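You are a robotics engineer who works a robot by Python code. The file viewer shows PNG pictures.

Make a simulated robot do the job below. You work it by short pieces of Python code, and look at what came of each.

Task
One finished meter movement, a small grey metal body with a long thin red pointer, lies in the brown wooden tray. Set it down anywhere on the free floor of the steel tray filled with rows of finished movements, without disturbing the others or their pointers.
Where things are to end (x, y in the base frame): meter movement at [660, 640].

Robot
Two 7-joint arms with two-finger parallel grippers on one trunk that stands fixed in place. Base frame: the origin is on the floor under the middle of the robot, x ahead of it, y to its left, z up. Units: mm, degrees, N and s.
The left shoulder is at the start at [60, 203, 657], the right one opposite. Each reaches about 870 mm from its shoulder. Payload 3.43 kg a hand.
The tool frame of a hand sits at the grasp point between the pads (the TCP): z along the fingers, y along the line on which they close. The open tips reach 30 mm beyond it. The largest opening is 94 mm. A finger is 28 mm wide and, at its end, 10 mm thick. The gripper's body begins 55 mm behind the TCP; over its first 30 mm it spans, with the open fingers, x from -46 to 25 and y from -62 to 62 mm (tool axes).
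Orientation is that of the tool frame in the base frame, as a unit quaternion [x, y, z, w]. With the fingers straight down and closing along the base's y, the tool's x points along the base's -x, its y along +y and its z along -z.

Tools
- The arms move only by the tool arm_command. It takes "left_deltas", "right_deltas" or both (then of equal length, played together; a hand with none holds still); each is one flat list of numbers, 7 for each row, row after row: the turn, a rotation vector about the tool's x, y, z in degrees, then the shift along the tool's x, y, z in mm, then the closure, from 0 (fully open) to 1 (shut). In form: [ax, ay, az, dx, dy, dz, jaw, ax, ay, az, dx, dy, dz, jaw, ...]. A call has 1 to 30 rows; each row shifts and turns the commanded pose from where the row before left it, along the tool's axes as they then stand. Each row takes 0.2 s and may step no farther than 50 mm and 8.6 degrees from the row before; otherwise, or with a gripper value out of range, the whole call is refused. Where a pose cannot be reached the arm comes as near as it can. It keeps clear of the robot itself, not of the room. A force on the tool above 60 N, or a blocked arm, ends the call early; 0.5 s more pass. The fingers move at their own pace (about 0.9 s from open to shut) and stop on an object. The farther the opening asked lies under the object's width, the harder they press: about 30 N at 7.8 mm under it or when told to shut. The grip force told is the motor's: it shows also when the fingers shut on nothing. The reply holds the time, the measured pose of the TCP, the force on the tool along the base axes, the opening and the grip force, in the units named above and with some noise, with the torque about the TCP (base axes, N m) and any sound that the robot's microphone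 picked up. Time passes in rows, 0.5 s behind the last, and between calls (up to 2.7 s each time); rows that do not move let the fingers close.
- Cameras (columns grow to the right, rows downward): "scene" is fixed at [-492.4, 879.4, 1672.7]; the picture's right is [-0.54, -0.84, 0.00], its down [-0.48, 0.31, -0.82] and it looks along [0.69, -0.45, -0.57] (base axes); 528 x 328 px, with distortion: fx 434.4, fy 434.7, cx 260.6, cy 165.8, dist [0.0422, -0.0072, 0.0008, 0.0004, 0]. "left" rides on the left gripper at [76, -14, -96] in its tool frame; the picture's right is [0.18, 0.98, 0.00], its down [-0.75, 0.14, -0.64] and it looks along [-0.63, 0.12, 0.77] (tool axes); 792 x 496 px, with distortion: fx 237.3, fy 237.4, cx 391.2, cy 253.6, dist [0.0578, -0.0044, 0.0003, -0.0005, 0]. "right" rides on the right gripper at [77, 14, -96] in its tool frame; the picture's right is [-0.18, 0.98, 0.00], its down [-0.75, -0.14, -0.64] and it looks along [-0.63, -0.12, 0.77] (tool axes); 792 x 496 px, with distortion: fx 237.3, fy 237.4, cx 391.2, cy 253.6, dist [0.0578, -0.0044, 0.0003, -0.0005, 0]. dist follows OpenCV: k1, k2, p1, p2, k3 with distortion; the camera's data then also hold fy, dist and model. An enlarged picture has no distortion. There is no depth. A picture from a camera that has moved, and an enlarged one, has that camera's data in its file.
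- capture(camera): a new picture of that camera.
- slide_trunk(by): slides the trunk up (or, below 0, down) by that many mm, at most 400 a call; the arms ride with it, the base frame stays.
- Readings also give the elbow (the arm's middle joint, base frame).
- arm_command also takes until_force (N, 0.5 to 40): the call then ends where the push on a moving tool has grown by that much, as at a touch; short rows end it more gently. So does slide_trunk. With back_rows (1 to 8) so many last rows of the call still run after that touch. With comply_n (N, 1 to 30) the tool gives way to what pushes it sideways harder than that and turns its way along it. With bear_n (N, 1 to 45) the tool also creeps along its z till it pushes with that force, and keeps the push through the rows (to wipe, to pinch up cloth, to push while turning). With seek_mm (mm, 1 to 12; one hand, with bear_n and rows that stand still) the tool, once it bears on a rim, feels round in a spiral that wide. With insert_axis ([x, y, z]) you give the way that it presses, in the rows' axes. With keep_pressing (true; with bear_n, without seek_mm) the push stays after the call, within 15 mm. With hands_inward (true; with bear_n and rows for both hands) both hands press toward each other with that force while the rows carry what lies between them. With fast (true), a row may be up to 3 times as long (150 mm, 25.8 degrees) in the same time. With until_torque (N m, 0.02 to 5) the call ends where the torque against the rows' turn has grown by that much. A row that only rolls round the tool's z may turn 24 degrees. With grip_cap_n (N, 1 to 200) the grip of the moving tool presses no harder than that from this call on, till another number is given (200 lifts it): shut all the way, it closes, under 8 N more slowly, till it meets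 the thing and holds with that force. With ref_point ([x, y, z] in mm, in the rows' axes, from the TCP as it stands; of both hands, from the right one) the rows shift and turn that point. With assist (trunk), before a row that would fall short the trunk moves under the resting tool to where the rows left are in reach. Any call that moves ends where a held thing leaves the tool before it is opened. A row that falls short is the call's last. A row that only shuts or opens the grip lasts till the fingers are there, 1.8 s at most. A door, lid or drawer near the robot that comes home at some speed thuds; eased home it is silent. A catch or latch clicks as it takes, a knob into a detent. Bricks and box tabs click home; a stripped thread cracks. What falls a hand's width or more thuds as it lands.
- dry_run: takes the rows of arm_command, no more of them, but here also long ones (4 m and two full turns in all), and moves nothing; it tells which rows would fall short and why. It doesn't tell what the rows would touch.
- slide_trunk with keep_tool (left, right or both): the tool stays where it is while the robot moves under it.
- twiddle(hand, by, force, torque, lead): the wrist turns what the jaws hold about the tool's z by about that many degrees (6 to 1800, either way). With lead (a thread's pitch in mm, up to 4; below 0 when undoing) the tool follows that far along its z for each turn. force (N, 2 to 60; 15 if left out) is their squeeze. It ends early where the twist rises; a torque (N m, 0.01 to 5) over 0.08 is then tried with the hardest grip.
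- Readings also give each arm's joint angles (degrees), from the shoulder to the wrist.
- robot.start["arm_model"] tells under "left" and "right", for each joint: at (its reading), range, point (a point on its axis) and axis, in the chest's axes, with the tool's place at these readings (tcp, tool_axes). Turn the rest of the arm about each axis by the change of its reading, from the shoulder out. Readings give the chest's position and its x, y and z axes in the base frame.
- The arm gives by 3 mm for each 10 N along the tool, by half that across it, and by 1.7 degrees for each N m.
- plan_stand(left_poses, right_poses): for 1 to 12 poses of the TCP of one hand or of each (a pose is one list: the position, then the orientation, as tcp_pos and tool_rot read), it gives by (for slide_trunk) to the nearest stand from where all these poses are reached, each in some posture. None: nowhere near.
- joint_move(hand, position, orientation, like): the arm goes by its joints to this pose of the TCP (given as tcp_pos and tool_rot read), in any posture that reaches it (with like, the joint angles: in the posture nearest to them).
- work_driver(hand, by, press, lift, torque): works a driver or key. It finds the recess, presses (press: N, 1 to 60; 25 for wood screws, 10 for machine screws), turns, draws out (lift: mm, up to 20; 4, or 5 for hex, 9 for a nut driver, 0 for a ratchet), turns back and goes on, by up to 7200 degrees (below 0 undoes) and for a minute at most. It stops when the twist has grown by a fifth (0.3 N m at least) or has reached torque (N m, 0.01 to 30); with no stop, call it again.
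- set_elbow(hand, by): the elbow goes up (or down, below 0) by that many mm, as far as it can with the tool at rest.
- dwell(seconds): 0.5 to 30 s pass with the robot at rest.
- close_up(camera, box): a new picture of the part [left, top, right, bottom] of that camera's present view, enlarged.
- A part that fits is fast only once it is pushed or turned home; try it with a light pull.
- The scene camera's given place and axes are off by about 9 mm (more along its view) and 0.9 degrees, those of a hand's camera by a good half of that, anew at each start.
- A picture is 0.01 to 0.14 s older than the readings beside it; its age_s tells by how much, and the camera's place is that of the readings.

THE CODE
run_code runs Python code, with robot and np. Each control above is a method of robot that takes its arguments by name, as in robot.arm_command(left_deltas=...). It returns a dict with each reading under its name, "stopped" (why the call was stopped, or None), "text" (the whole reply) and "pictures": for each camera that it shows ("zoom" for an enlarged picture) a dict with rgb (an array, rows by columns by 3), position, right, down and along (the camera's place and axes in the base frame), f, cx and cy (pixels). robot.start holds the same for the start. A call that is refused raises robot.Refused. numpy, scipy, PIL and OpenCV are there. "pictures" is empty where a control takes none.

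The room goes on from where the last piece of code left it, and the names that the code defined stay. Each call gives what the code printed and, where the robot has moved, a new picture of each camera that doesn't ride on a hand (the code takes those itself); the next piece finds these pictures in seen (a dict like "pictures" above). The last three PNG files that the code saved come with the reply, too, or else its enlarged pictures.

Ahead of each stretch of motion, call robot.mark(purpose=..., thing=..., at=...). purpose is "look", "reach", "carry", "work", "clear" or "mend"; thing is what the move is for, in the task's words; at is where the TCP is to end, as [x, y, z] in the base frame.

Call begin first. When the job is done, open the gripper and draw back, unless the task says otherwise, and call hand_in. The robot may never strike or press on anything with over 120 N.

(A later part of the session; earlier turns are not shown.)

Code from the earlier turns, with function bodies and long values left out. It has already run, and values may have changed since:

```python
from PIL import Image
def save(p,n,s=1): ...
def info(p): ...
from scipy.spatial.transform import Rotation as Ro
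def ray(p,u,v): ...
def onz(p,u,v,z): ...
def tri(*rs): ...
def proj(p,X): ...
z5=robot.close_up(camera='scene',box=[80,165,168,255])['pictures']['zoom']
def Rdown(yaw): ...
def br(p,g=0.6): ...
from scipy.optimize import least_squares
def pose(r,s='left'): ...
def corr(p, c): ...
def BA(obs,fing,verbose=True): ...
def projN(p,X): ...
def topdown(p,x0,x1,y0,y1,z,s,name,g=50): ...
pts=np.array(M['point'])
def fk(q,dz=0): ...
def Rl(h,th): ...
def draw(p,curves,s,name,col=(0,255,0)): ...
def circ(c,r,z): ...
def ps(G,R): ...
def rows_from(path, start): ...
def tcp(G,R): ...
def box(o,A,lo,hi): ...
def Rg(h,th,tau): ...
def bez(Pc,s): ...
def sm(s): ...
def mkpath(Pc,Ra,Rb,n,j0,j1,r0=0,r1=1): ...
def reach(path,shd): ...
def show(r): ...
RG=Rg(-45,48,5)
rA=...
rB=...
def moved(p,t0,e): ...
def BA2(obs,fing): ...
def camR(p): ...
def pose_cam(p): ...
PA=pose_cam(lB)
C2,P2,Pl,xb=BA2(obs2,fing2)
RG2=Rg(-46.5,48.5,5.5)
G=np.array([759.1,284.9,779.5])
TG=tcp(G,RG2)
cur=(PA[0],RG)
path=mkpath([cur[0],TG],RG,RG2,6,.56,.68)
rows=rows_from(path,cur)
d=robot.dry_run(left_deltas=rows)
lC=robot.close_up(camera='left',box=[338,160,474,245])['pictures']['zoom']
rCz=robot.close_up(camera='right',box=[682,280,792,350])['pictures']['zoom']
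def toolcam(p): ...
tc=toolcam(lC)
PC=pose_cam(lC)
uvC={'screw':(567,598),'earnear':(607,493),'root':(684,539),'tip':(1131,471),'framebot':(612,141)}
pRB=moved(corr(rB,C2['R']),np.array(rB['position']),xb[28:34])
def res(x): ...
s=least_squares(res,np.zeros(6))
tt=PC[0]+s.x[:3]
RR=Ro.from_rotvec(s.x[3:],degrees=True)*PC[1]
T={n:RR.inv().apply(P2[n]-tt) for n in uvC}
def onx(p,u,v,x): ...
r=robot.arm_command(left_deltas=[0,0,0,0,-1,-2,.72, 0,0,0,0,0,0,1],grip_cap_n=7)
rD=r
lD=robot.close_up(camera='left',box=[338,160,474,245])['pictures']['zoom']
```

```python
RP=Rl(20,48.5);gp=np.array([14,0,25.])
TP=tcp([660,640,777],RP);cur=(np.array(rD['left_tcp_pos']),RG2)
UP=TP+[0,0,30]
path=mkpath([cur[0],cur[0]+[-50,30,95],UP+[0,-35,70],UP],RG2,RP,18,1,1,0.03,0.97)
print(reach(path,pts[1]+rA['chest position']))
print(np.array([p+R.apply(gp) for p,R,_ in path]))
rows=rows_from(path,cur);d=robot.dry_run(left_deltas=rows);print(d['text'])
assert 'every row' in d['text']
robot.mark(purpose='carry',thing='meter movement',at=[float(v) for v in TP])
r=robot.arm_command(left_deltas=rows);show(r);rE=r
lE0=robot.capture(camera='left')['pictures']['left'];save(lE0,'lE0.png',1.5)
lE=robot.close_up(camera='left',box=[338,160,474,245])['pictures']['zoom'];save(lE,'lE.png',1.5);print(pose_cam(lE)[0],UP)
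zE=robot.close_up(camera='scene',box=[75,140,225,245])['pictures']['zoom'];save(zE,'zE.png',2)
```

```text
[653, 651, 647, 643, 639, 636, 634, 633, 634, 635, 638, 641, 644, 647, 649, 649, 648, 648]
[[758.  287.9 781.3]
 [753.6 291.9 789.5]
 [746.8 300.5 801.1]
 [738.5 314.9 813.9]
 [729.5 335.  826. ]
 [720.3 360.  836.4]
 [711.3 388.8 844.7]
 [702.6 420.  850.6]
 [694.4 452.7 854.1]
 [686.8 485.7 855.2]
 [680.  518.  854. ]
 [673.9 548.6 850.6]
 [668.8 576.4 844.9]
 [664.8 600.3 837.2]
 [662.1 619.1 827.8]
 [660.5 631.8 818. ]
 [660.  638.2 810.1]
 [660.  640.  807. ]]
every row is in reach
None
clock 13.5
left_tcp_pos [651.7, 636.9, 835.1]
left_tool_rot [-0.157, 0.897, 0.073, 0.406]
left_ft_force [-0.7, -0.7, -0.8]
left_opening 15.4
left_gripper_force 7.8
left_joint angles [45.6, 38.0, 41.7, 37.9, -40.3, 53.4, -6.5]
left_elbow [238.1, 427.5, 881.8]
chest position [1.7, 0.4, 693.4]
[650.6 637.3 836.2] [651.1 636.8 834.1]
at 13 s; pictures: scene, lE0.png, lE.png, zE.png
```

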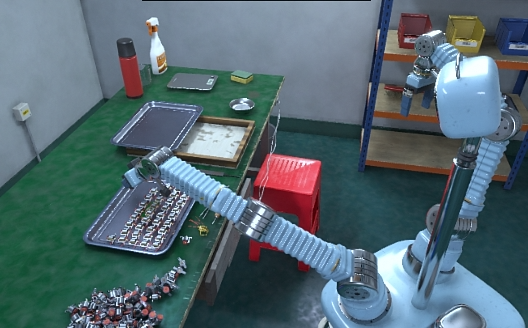

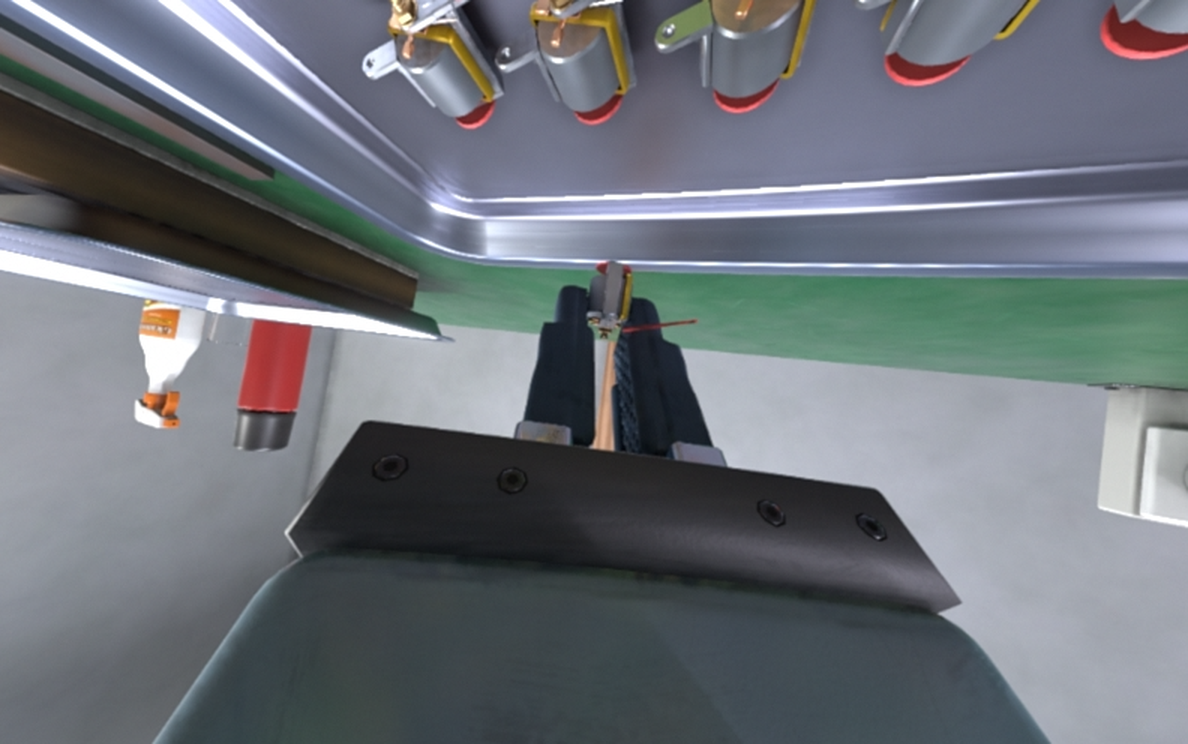

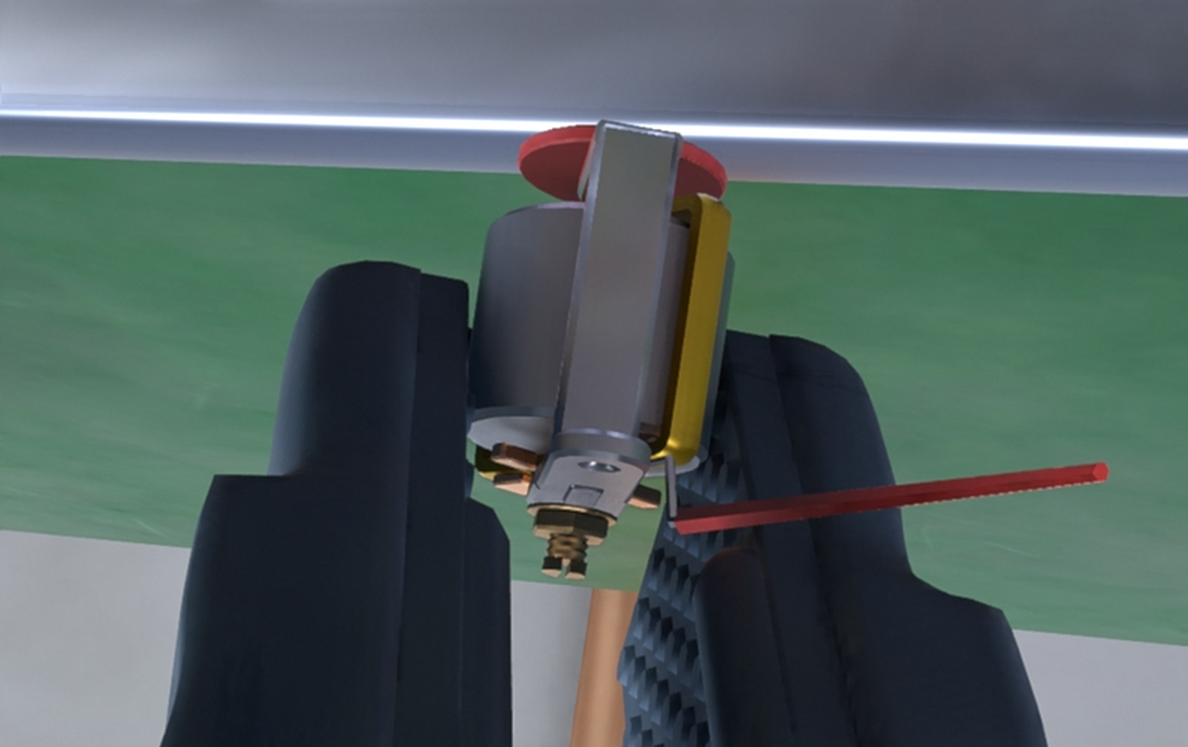

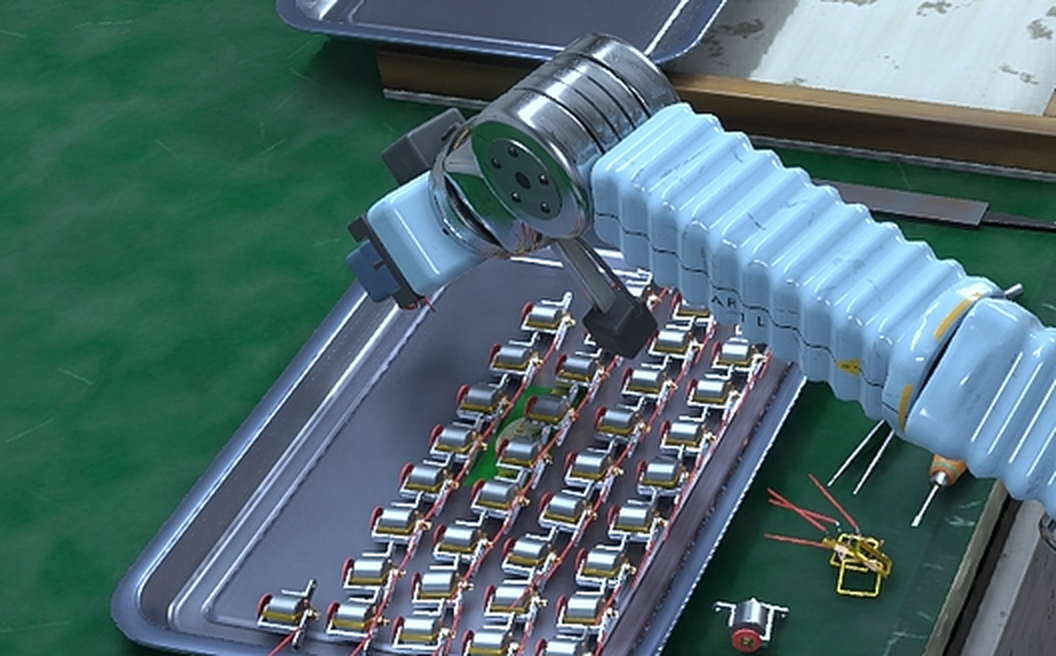

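```python
pE=corr(lE0,C2['L'])
print('ear',tri(ray(pE,375/1.5,66/1.5),ray(corr(z5,C2['S']),765/2,164/2)))
PE=pose_cam(lE);te=toolcam(lE)
uvE={'screw':(564,576),'earnear':(597,466),'root':(677,524),'tip':(1101,472),'framebot':(640,127)}
def res(x):
    Q=Ro.from_rotvec(x[3:],degrees=True);r=[]
    for n,uv in uvE.items(): r+=list((proj(te,Q.apply(T[n]-T['screw'])+T['screw']+x[:3])-np.array(uv)/1.5)/2)
    return r
s=least_squares(res,np.zeros(6));print(s.x,s.fun)
Q=Ro.from_rotvec(s.x[3:],degrees=True)
up=PE[1].apply(Q.apply(RR.inv().apply([0,0,1])));print('axis',np.round(up,3).tolist())
W={n:PE[0]+PE[1].apply(Q.apply(T[n]-T['screw'])+T['screw']+s.x[:3]) for n in T};print(W)
a=topdown(pE,580,760,540,740,765,3.2,None,20);b=topdown(corr(z5,C2['S']),580,760,540,740,764,3.2,None,20)
Image.fromarray(np.hstack([a,b])).save('a.png')
print('cam',pE['position'])
```

```text
ear (array([641.5, 563.8, 780. ]), [0.1, 0.1])
[ 0.9 -0.6  0.7 -4.6 -0.1  3.1] [-1.1 -0.1  1.5  1.3 -0.1 -0.1 -0.4 -0.3  0.2 -0.8]
axis [-0.003, -0.002, 1.0]
{'screw': array([658.2, 639.7, 825. ]), 'earnear': array([644.1, 633.8, 821.2]), 'root': array([644.3, 639.2, 823. ]), 'tip': array([610.2, 638.8, 823.9]), 'framebot': array([649.5, 636. , 799.5])}
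cam [543.  578.3 844.9]
at 13 s; pictures: a.png
```

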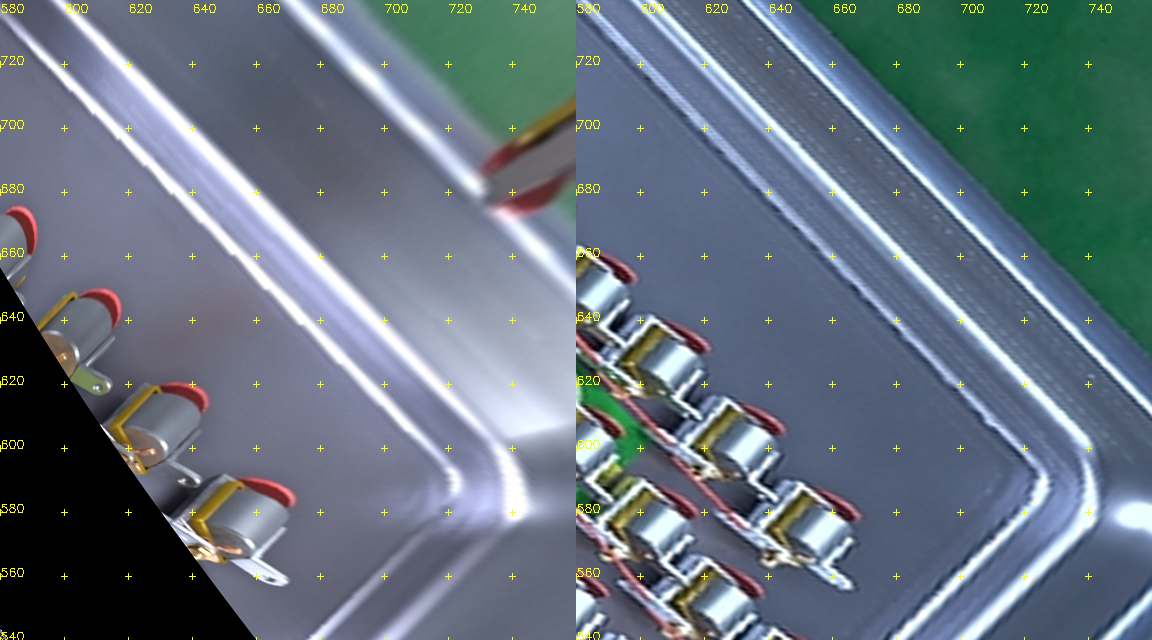

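```python
cur=(PE[0],RP);ob=RP.inv().apply(W['screw']-PE[0])
dzs=np.cumsum([3,5,5,5,4,3,2,1.2,1,.8,.8,.8,.8,.8,.8,.8,.8,.8])
path=[]
for dz in dzs:
    u=min(1,dz/27);R=Rl(20-10*u,48.5)
    g=W['screw']+np.array([(656.5-W['screw'][0])*u,(638-W['screw'][1])*u,-dz])
    path.append((g-R.apply(ob),R,1))
print(reach(path,pts[1]+rE['chest position']))
rows=rows_from(path,cur);d=robot.dry_run(left_deltas=rows);print(d['text'])
assert 'every row' in d['text']
robot.mark(purpose='carry',thing='meter movement',at=[float(v) for v in path[11][0]])
r=robot.arm_command(left_deltas=rows,until_force=2);show(r);rF=r;print(r['text'][:300])
lF0=robot.capture(camera='left')['pictures']['left'];save(lF0,'lF0.png',1.5)
lF=robot.close_up(camera='left',box=[338,150,474,235])['pictures']['zoom'];save(lF,'lF.png',1.5);print(pose_cam(lF)[0])
```

```text
[648, 647, 647, 647, 647, 647, 647, 646, 646, 646, 645, 645, 645, 644, 644, 644, 644, 643]
every row is in reach
stopped in row 18 (left hand): the force on the tool changed by as much as was asked; the commanded pose now lies on the row's line, as far along as the tool got
clock 17.5
left_tcp_pos [649.2, 635.6, 802.4]
left_tool_rot [-0.081, 0.908, 0.035, 0.41]
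left_ft_force [0.6, 0.3, 1.6]
left_opening 15.4
left_gripper_force 7.7
left_joint angles [52.1, 40.1, 47.9, 41.3, -34.1, 52.1, -19.3]
left_elbow [228.9, 447.1, 869.9]
chest position [1.6, 0.3, 693.5]
clock: 17.5
left_tcp_pos: [649.2, 635.6, 802.4]
left_tool_rot: [-0.081, 0.908, 0.035, 0.41]
left_ft_force: [0.6, 0.3, 1.6]
left_torque: [0.0, 0.0, 0.0]
left_opening: 15.4
left_gripper_force: 7.7
left_joint angles: [52.1, 40.1, 47.9, 41.3, -34.1, 52.1, -19.3]
left_elbow: [228.9, 447.1, 869.9]
right_t
[648.5 634.8 802.7]
at 18 s; pictures: scene, lF0.png, lF.png
```

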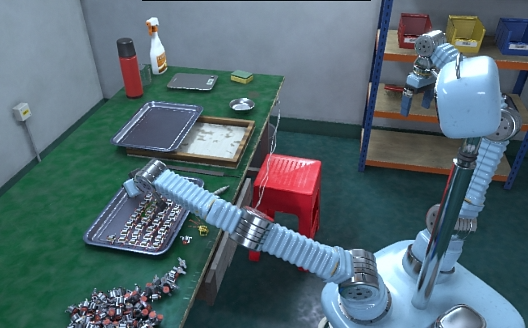

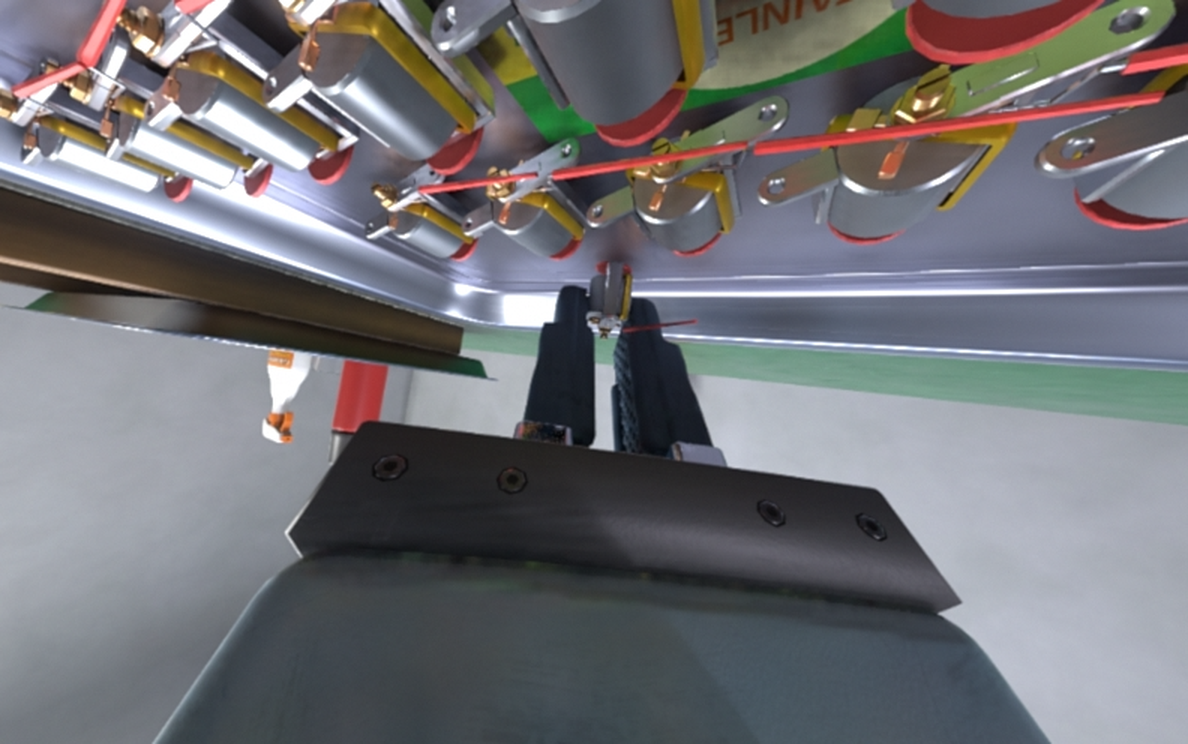

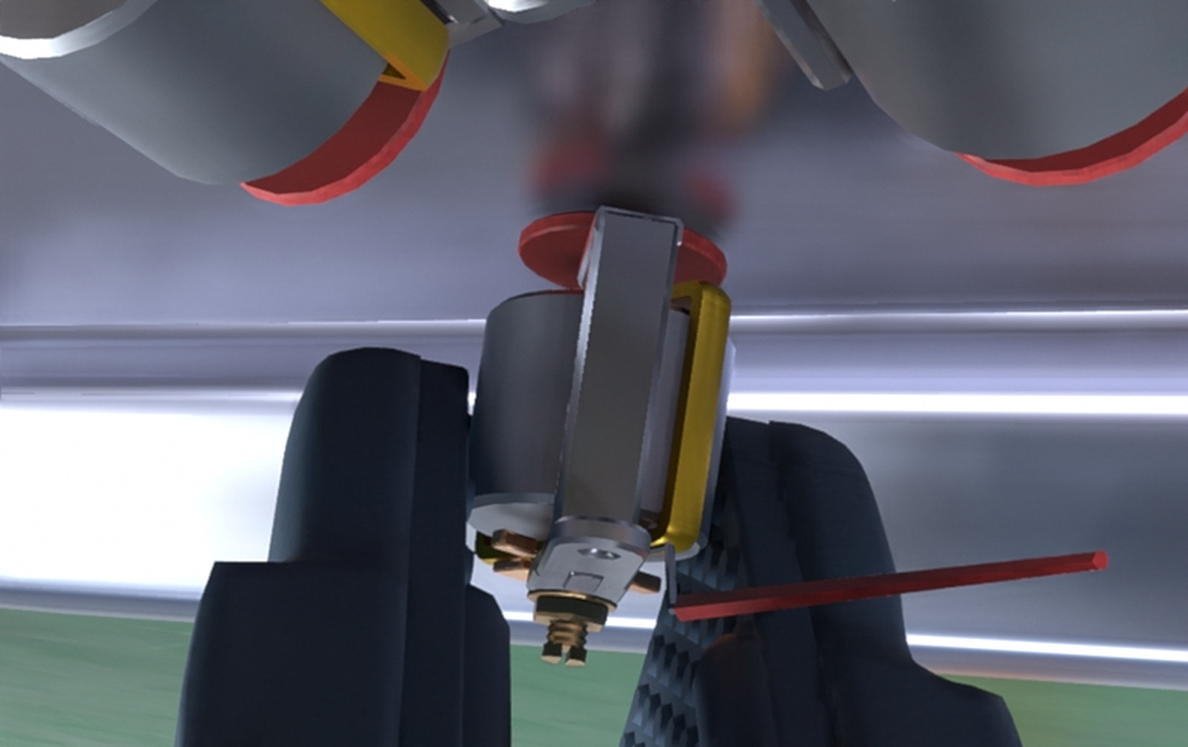

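```python
cur=pose(rF);END=cur[0]+[-140,-90,115]
path=[(cur[0],cur[1],.72)]+mkpath([cur[0],cur[0]+cur[1].apply([0,0,-70]),cur[0]+cur[1].apply([0,0,-130]),END],cur[1],cur[1],10,.72,.72)
for i,j in zip(range(5,11),(.6,.4,.2,0,0,0)): path[i]=(path[i][0],path[i][1],j)
print(reach(path,pts[1]+rF['chest position']))
rows=rows_from(path,cur);rows[:6]=[0]*6;d=robot.dry_run(left_deltas=rows);print(d['text'])
assert 'every row' in d['text']
robot.mark(purpose='clear',thing='meter movement',at=[float(v) for v in END])
r=robot.arm_command(left_deltas=rows);show(r);print([k for k in r if 'sound' in k])
zG=robot.close_up(camera='scene',box=[80,165,168,255])['pictures']['zoom'];save(zG,'zG.png',2)
lG0=robot.capture(camera='left')['pictures']['left'];save(lG0,'lG0.png',1.5)
Image.fromarray(np.clip(np.abs(zG['rgb'].astype(int)-z5['rgb'])*2,0,255).astype(np.uint8)).resize((1056,656)).save('diff.png')
```

```text
[644, 642, 637, 629, 621, 610, 597, 584, 573, 565, 562]
every row is in reach
None
clock 20.4
left_tcp_pos [509.2, 544.6, 916.1]
left_tool_rot [-0.078, 0.906, 0.036, 0.414]
left_ft_force [-0.2, 0.2, -1.0]
left_opening 94.0
left_gripper_force 0.0
left_joint angles [90.5, 0.9, 61.0, 78.0, 4.6, 46.6, -30.8]
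left_elbow [93.3, 341.9, 1008.6]
chest position [1.0, 0.9, 693.3]
[]
at 20 s; pictures: scene, zG.png, lG0.png, diff.png
```

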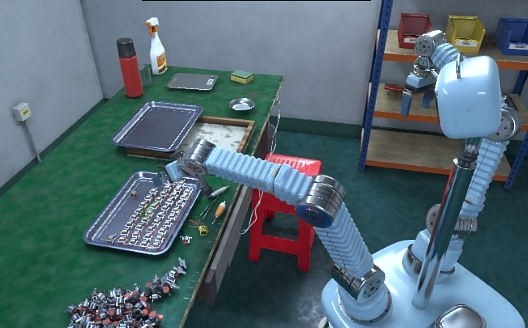

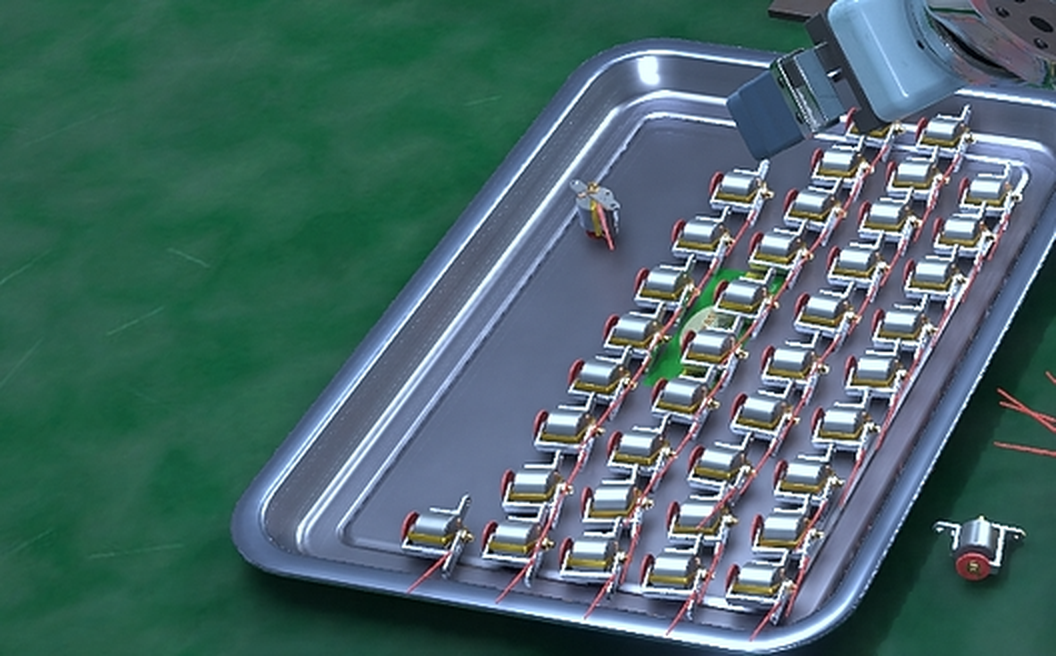

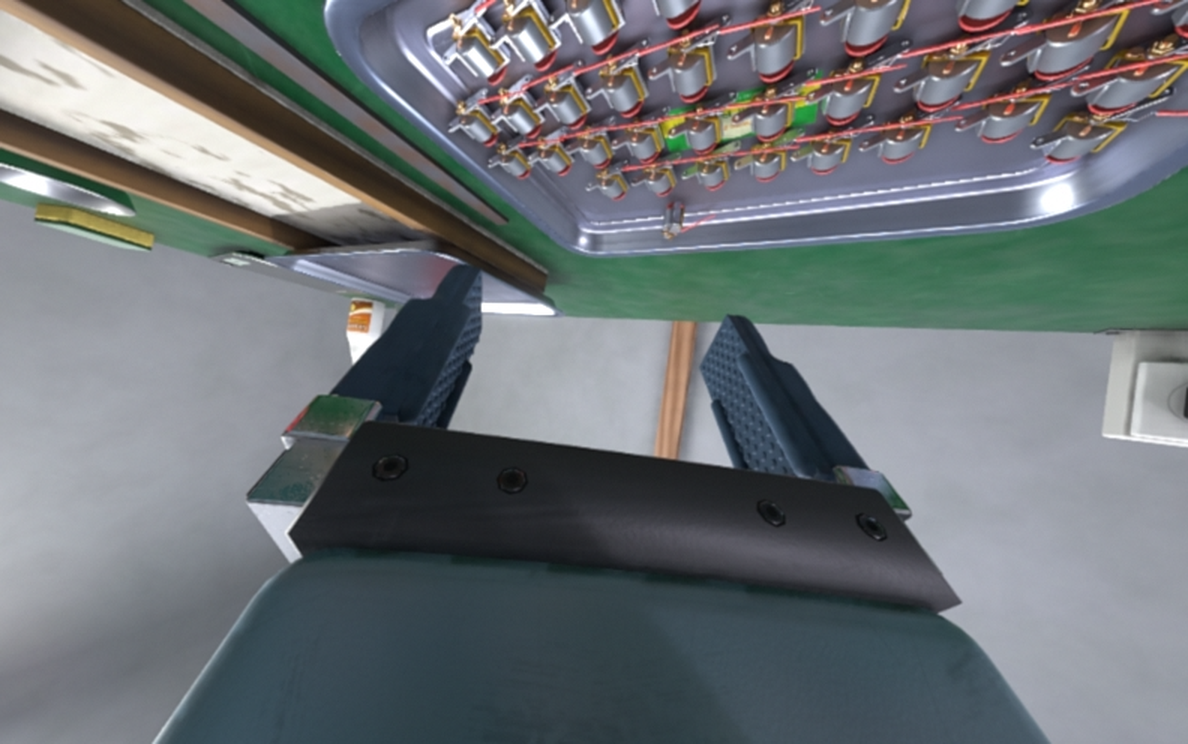

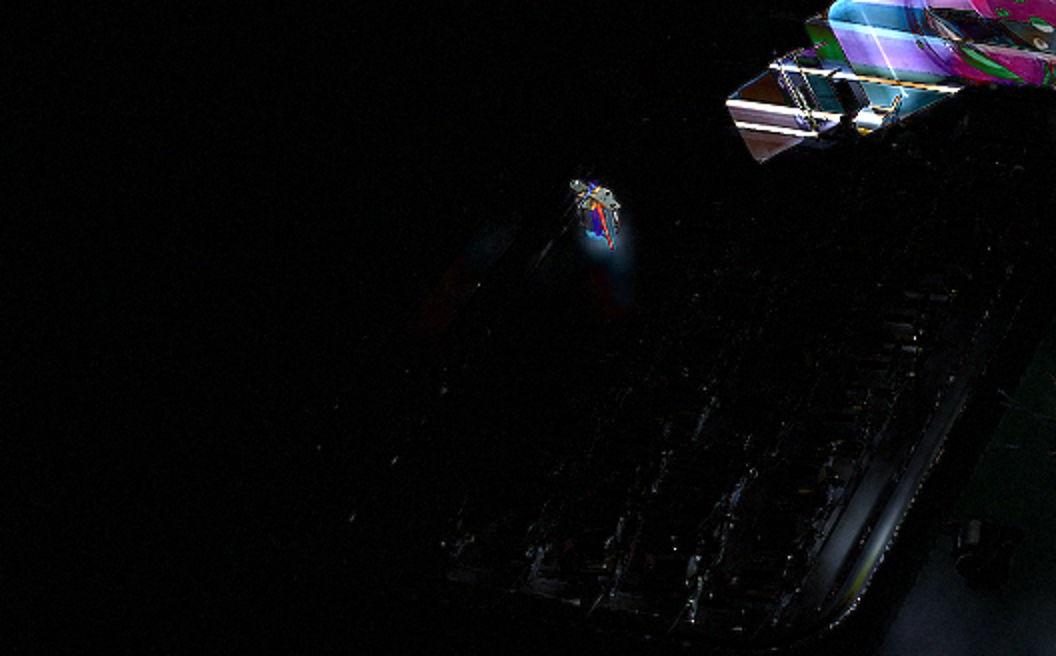

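```python
print(tri(ray(corr(zG,C2['S']),594/2,186/2),ray(corr(lG0,C2['L']),672/1.5,237/1.5)))
save(robot.close_up(camera='left',box=[385,100,521,185])['pictures']['zoom'],'fin.png')
```

```text
(array([657.2, 636.1, 788.5]), [0.5, 0.5])
at 20 s; pictures: fin.png
```

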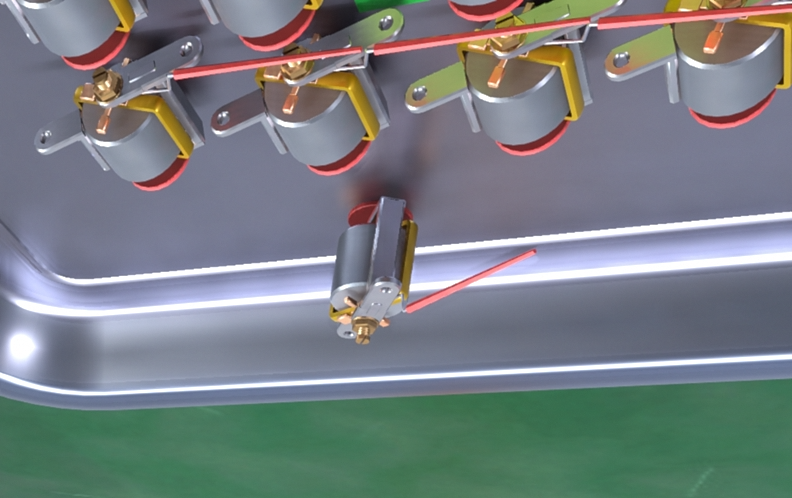

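Request:
hand_in()

```text
Handed in.
```

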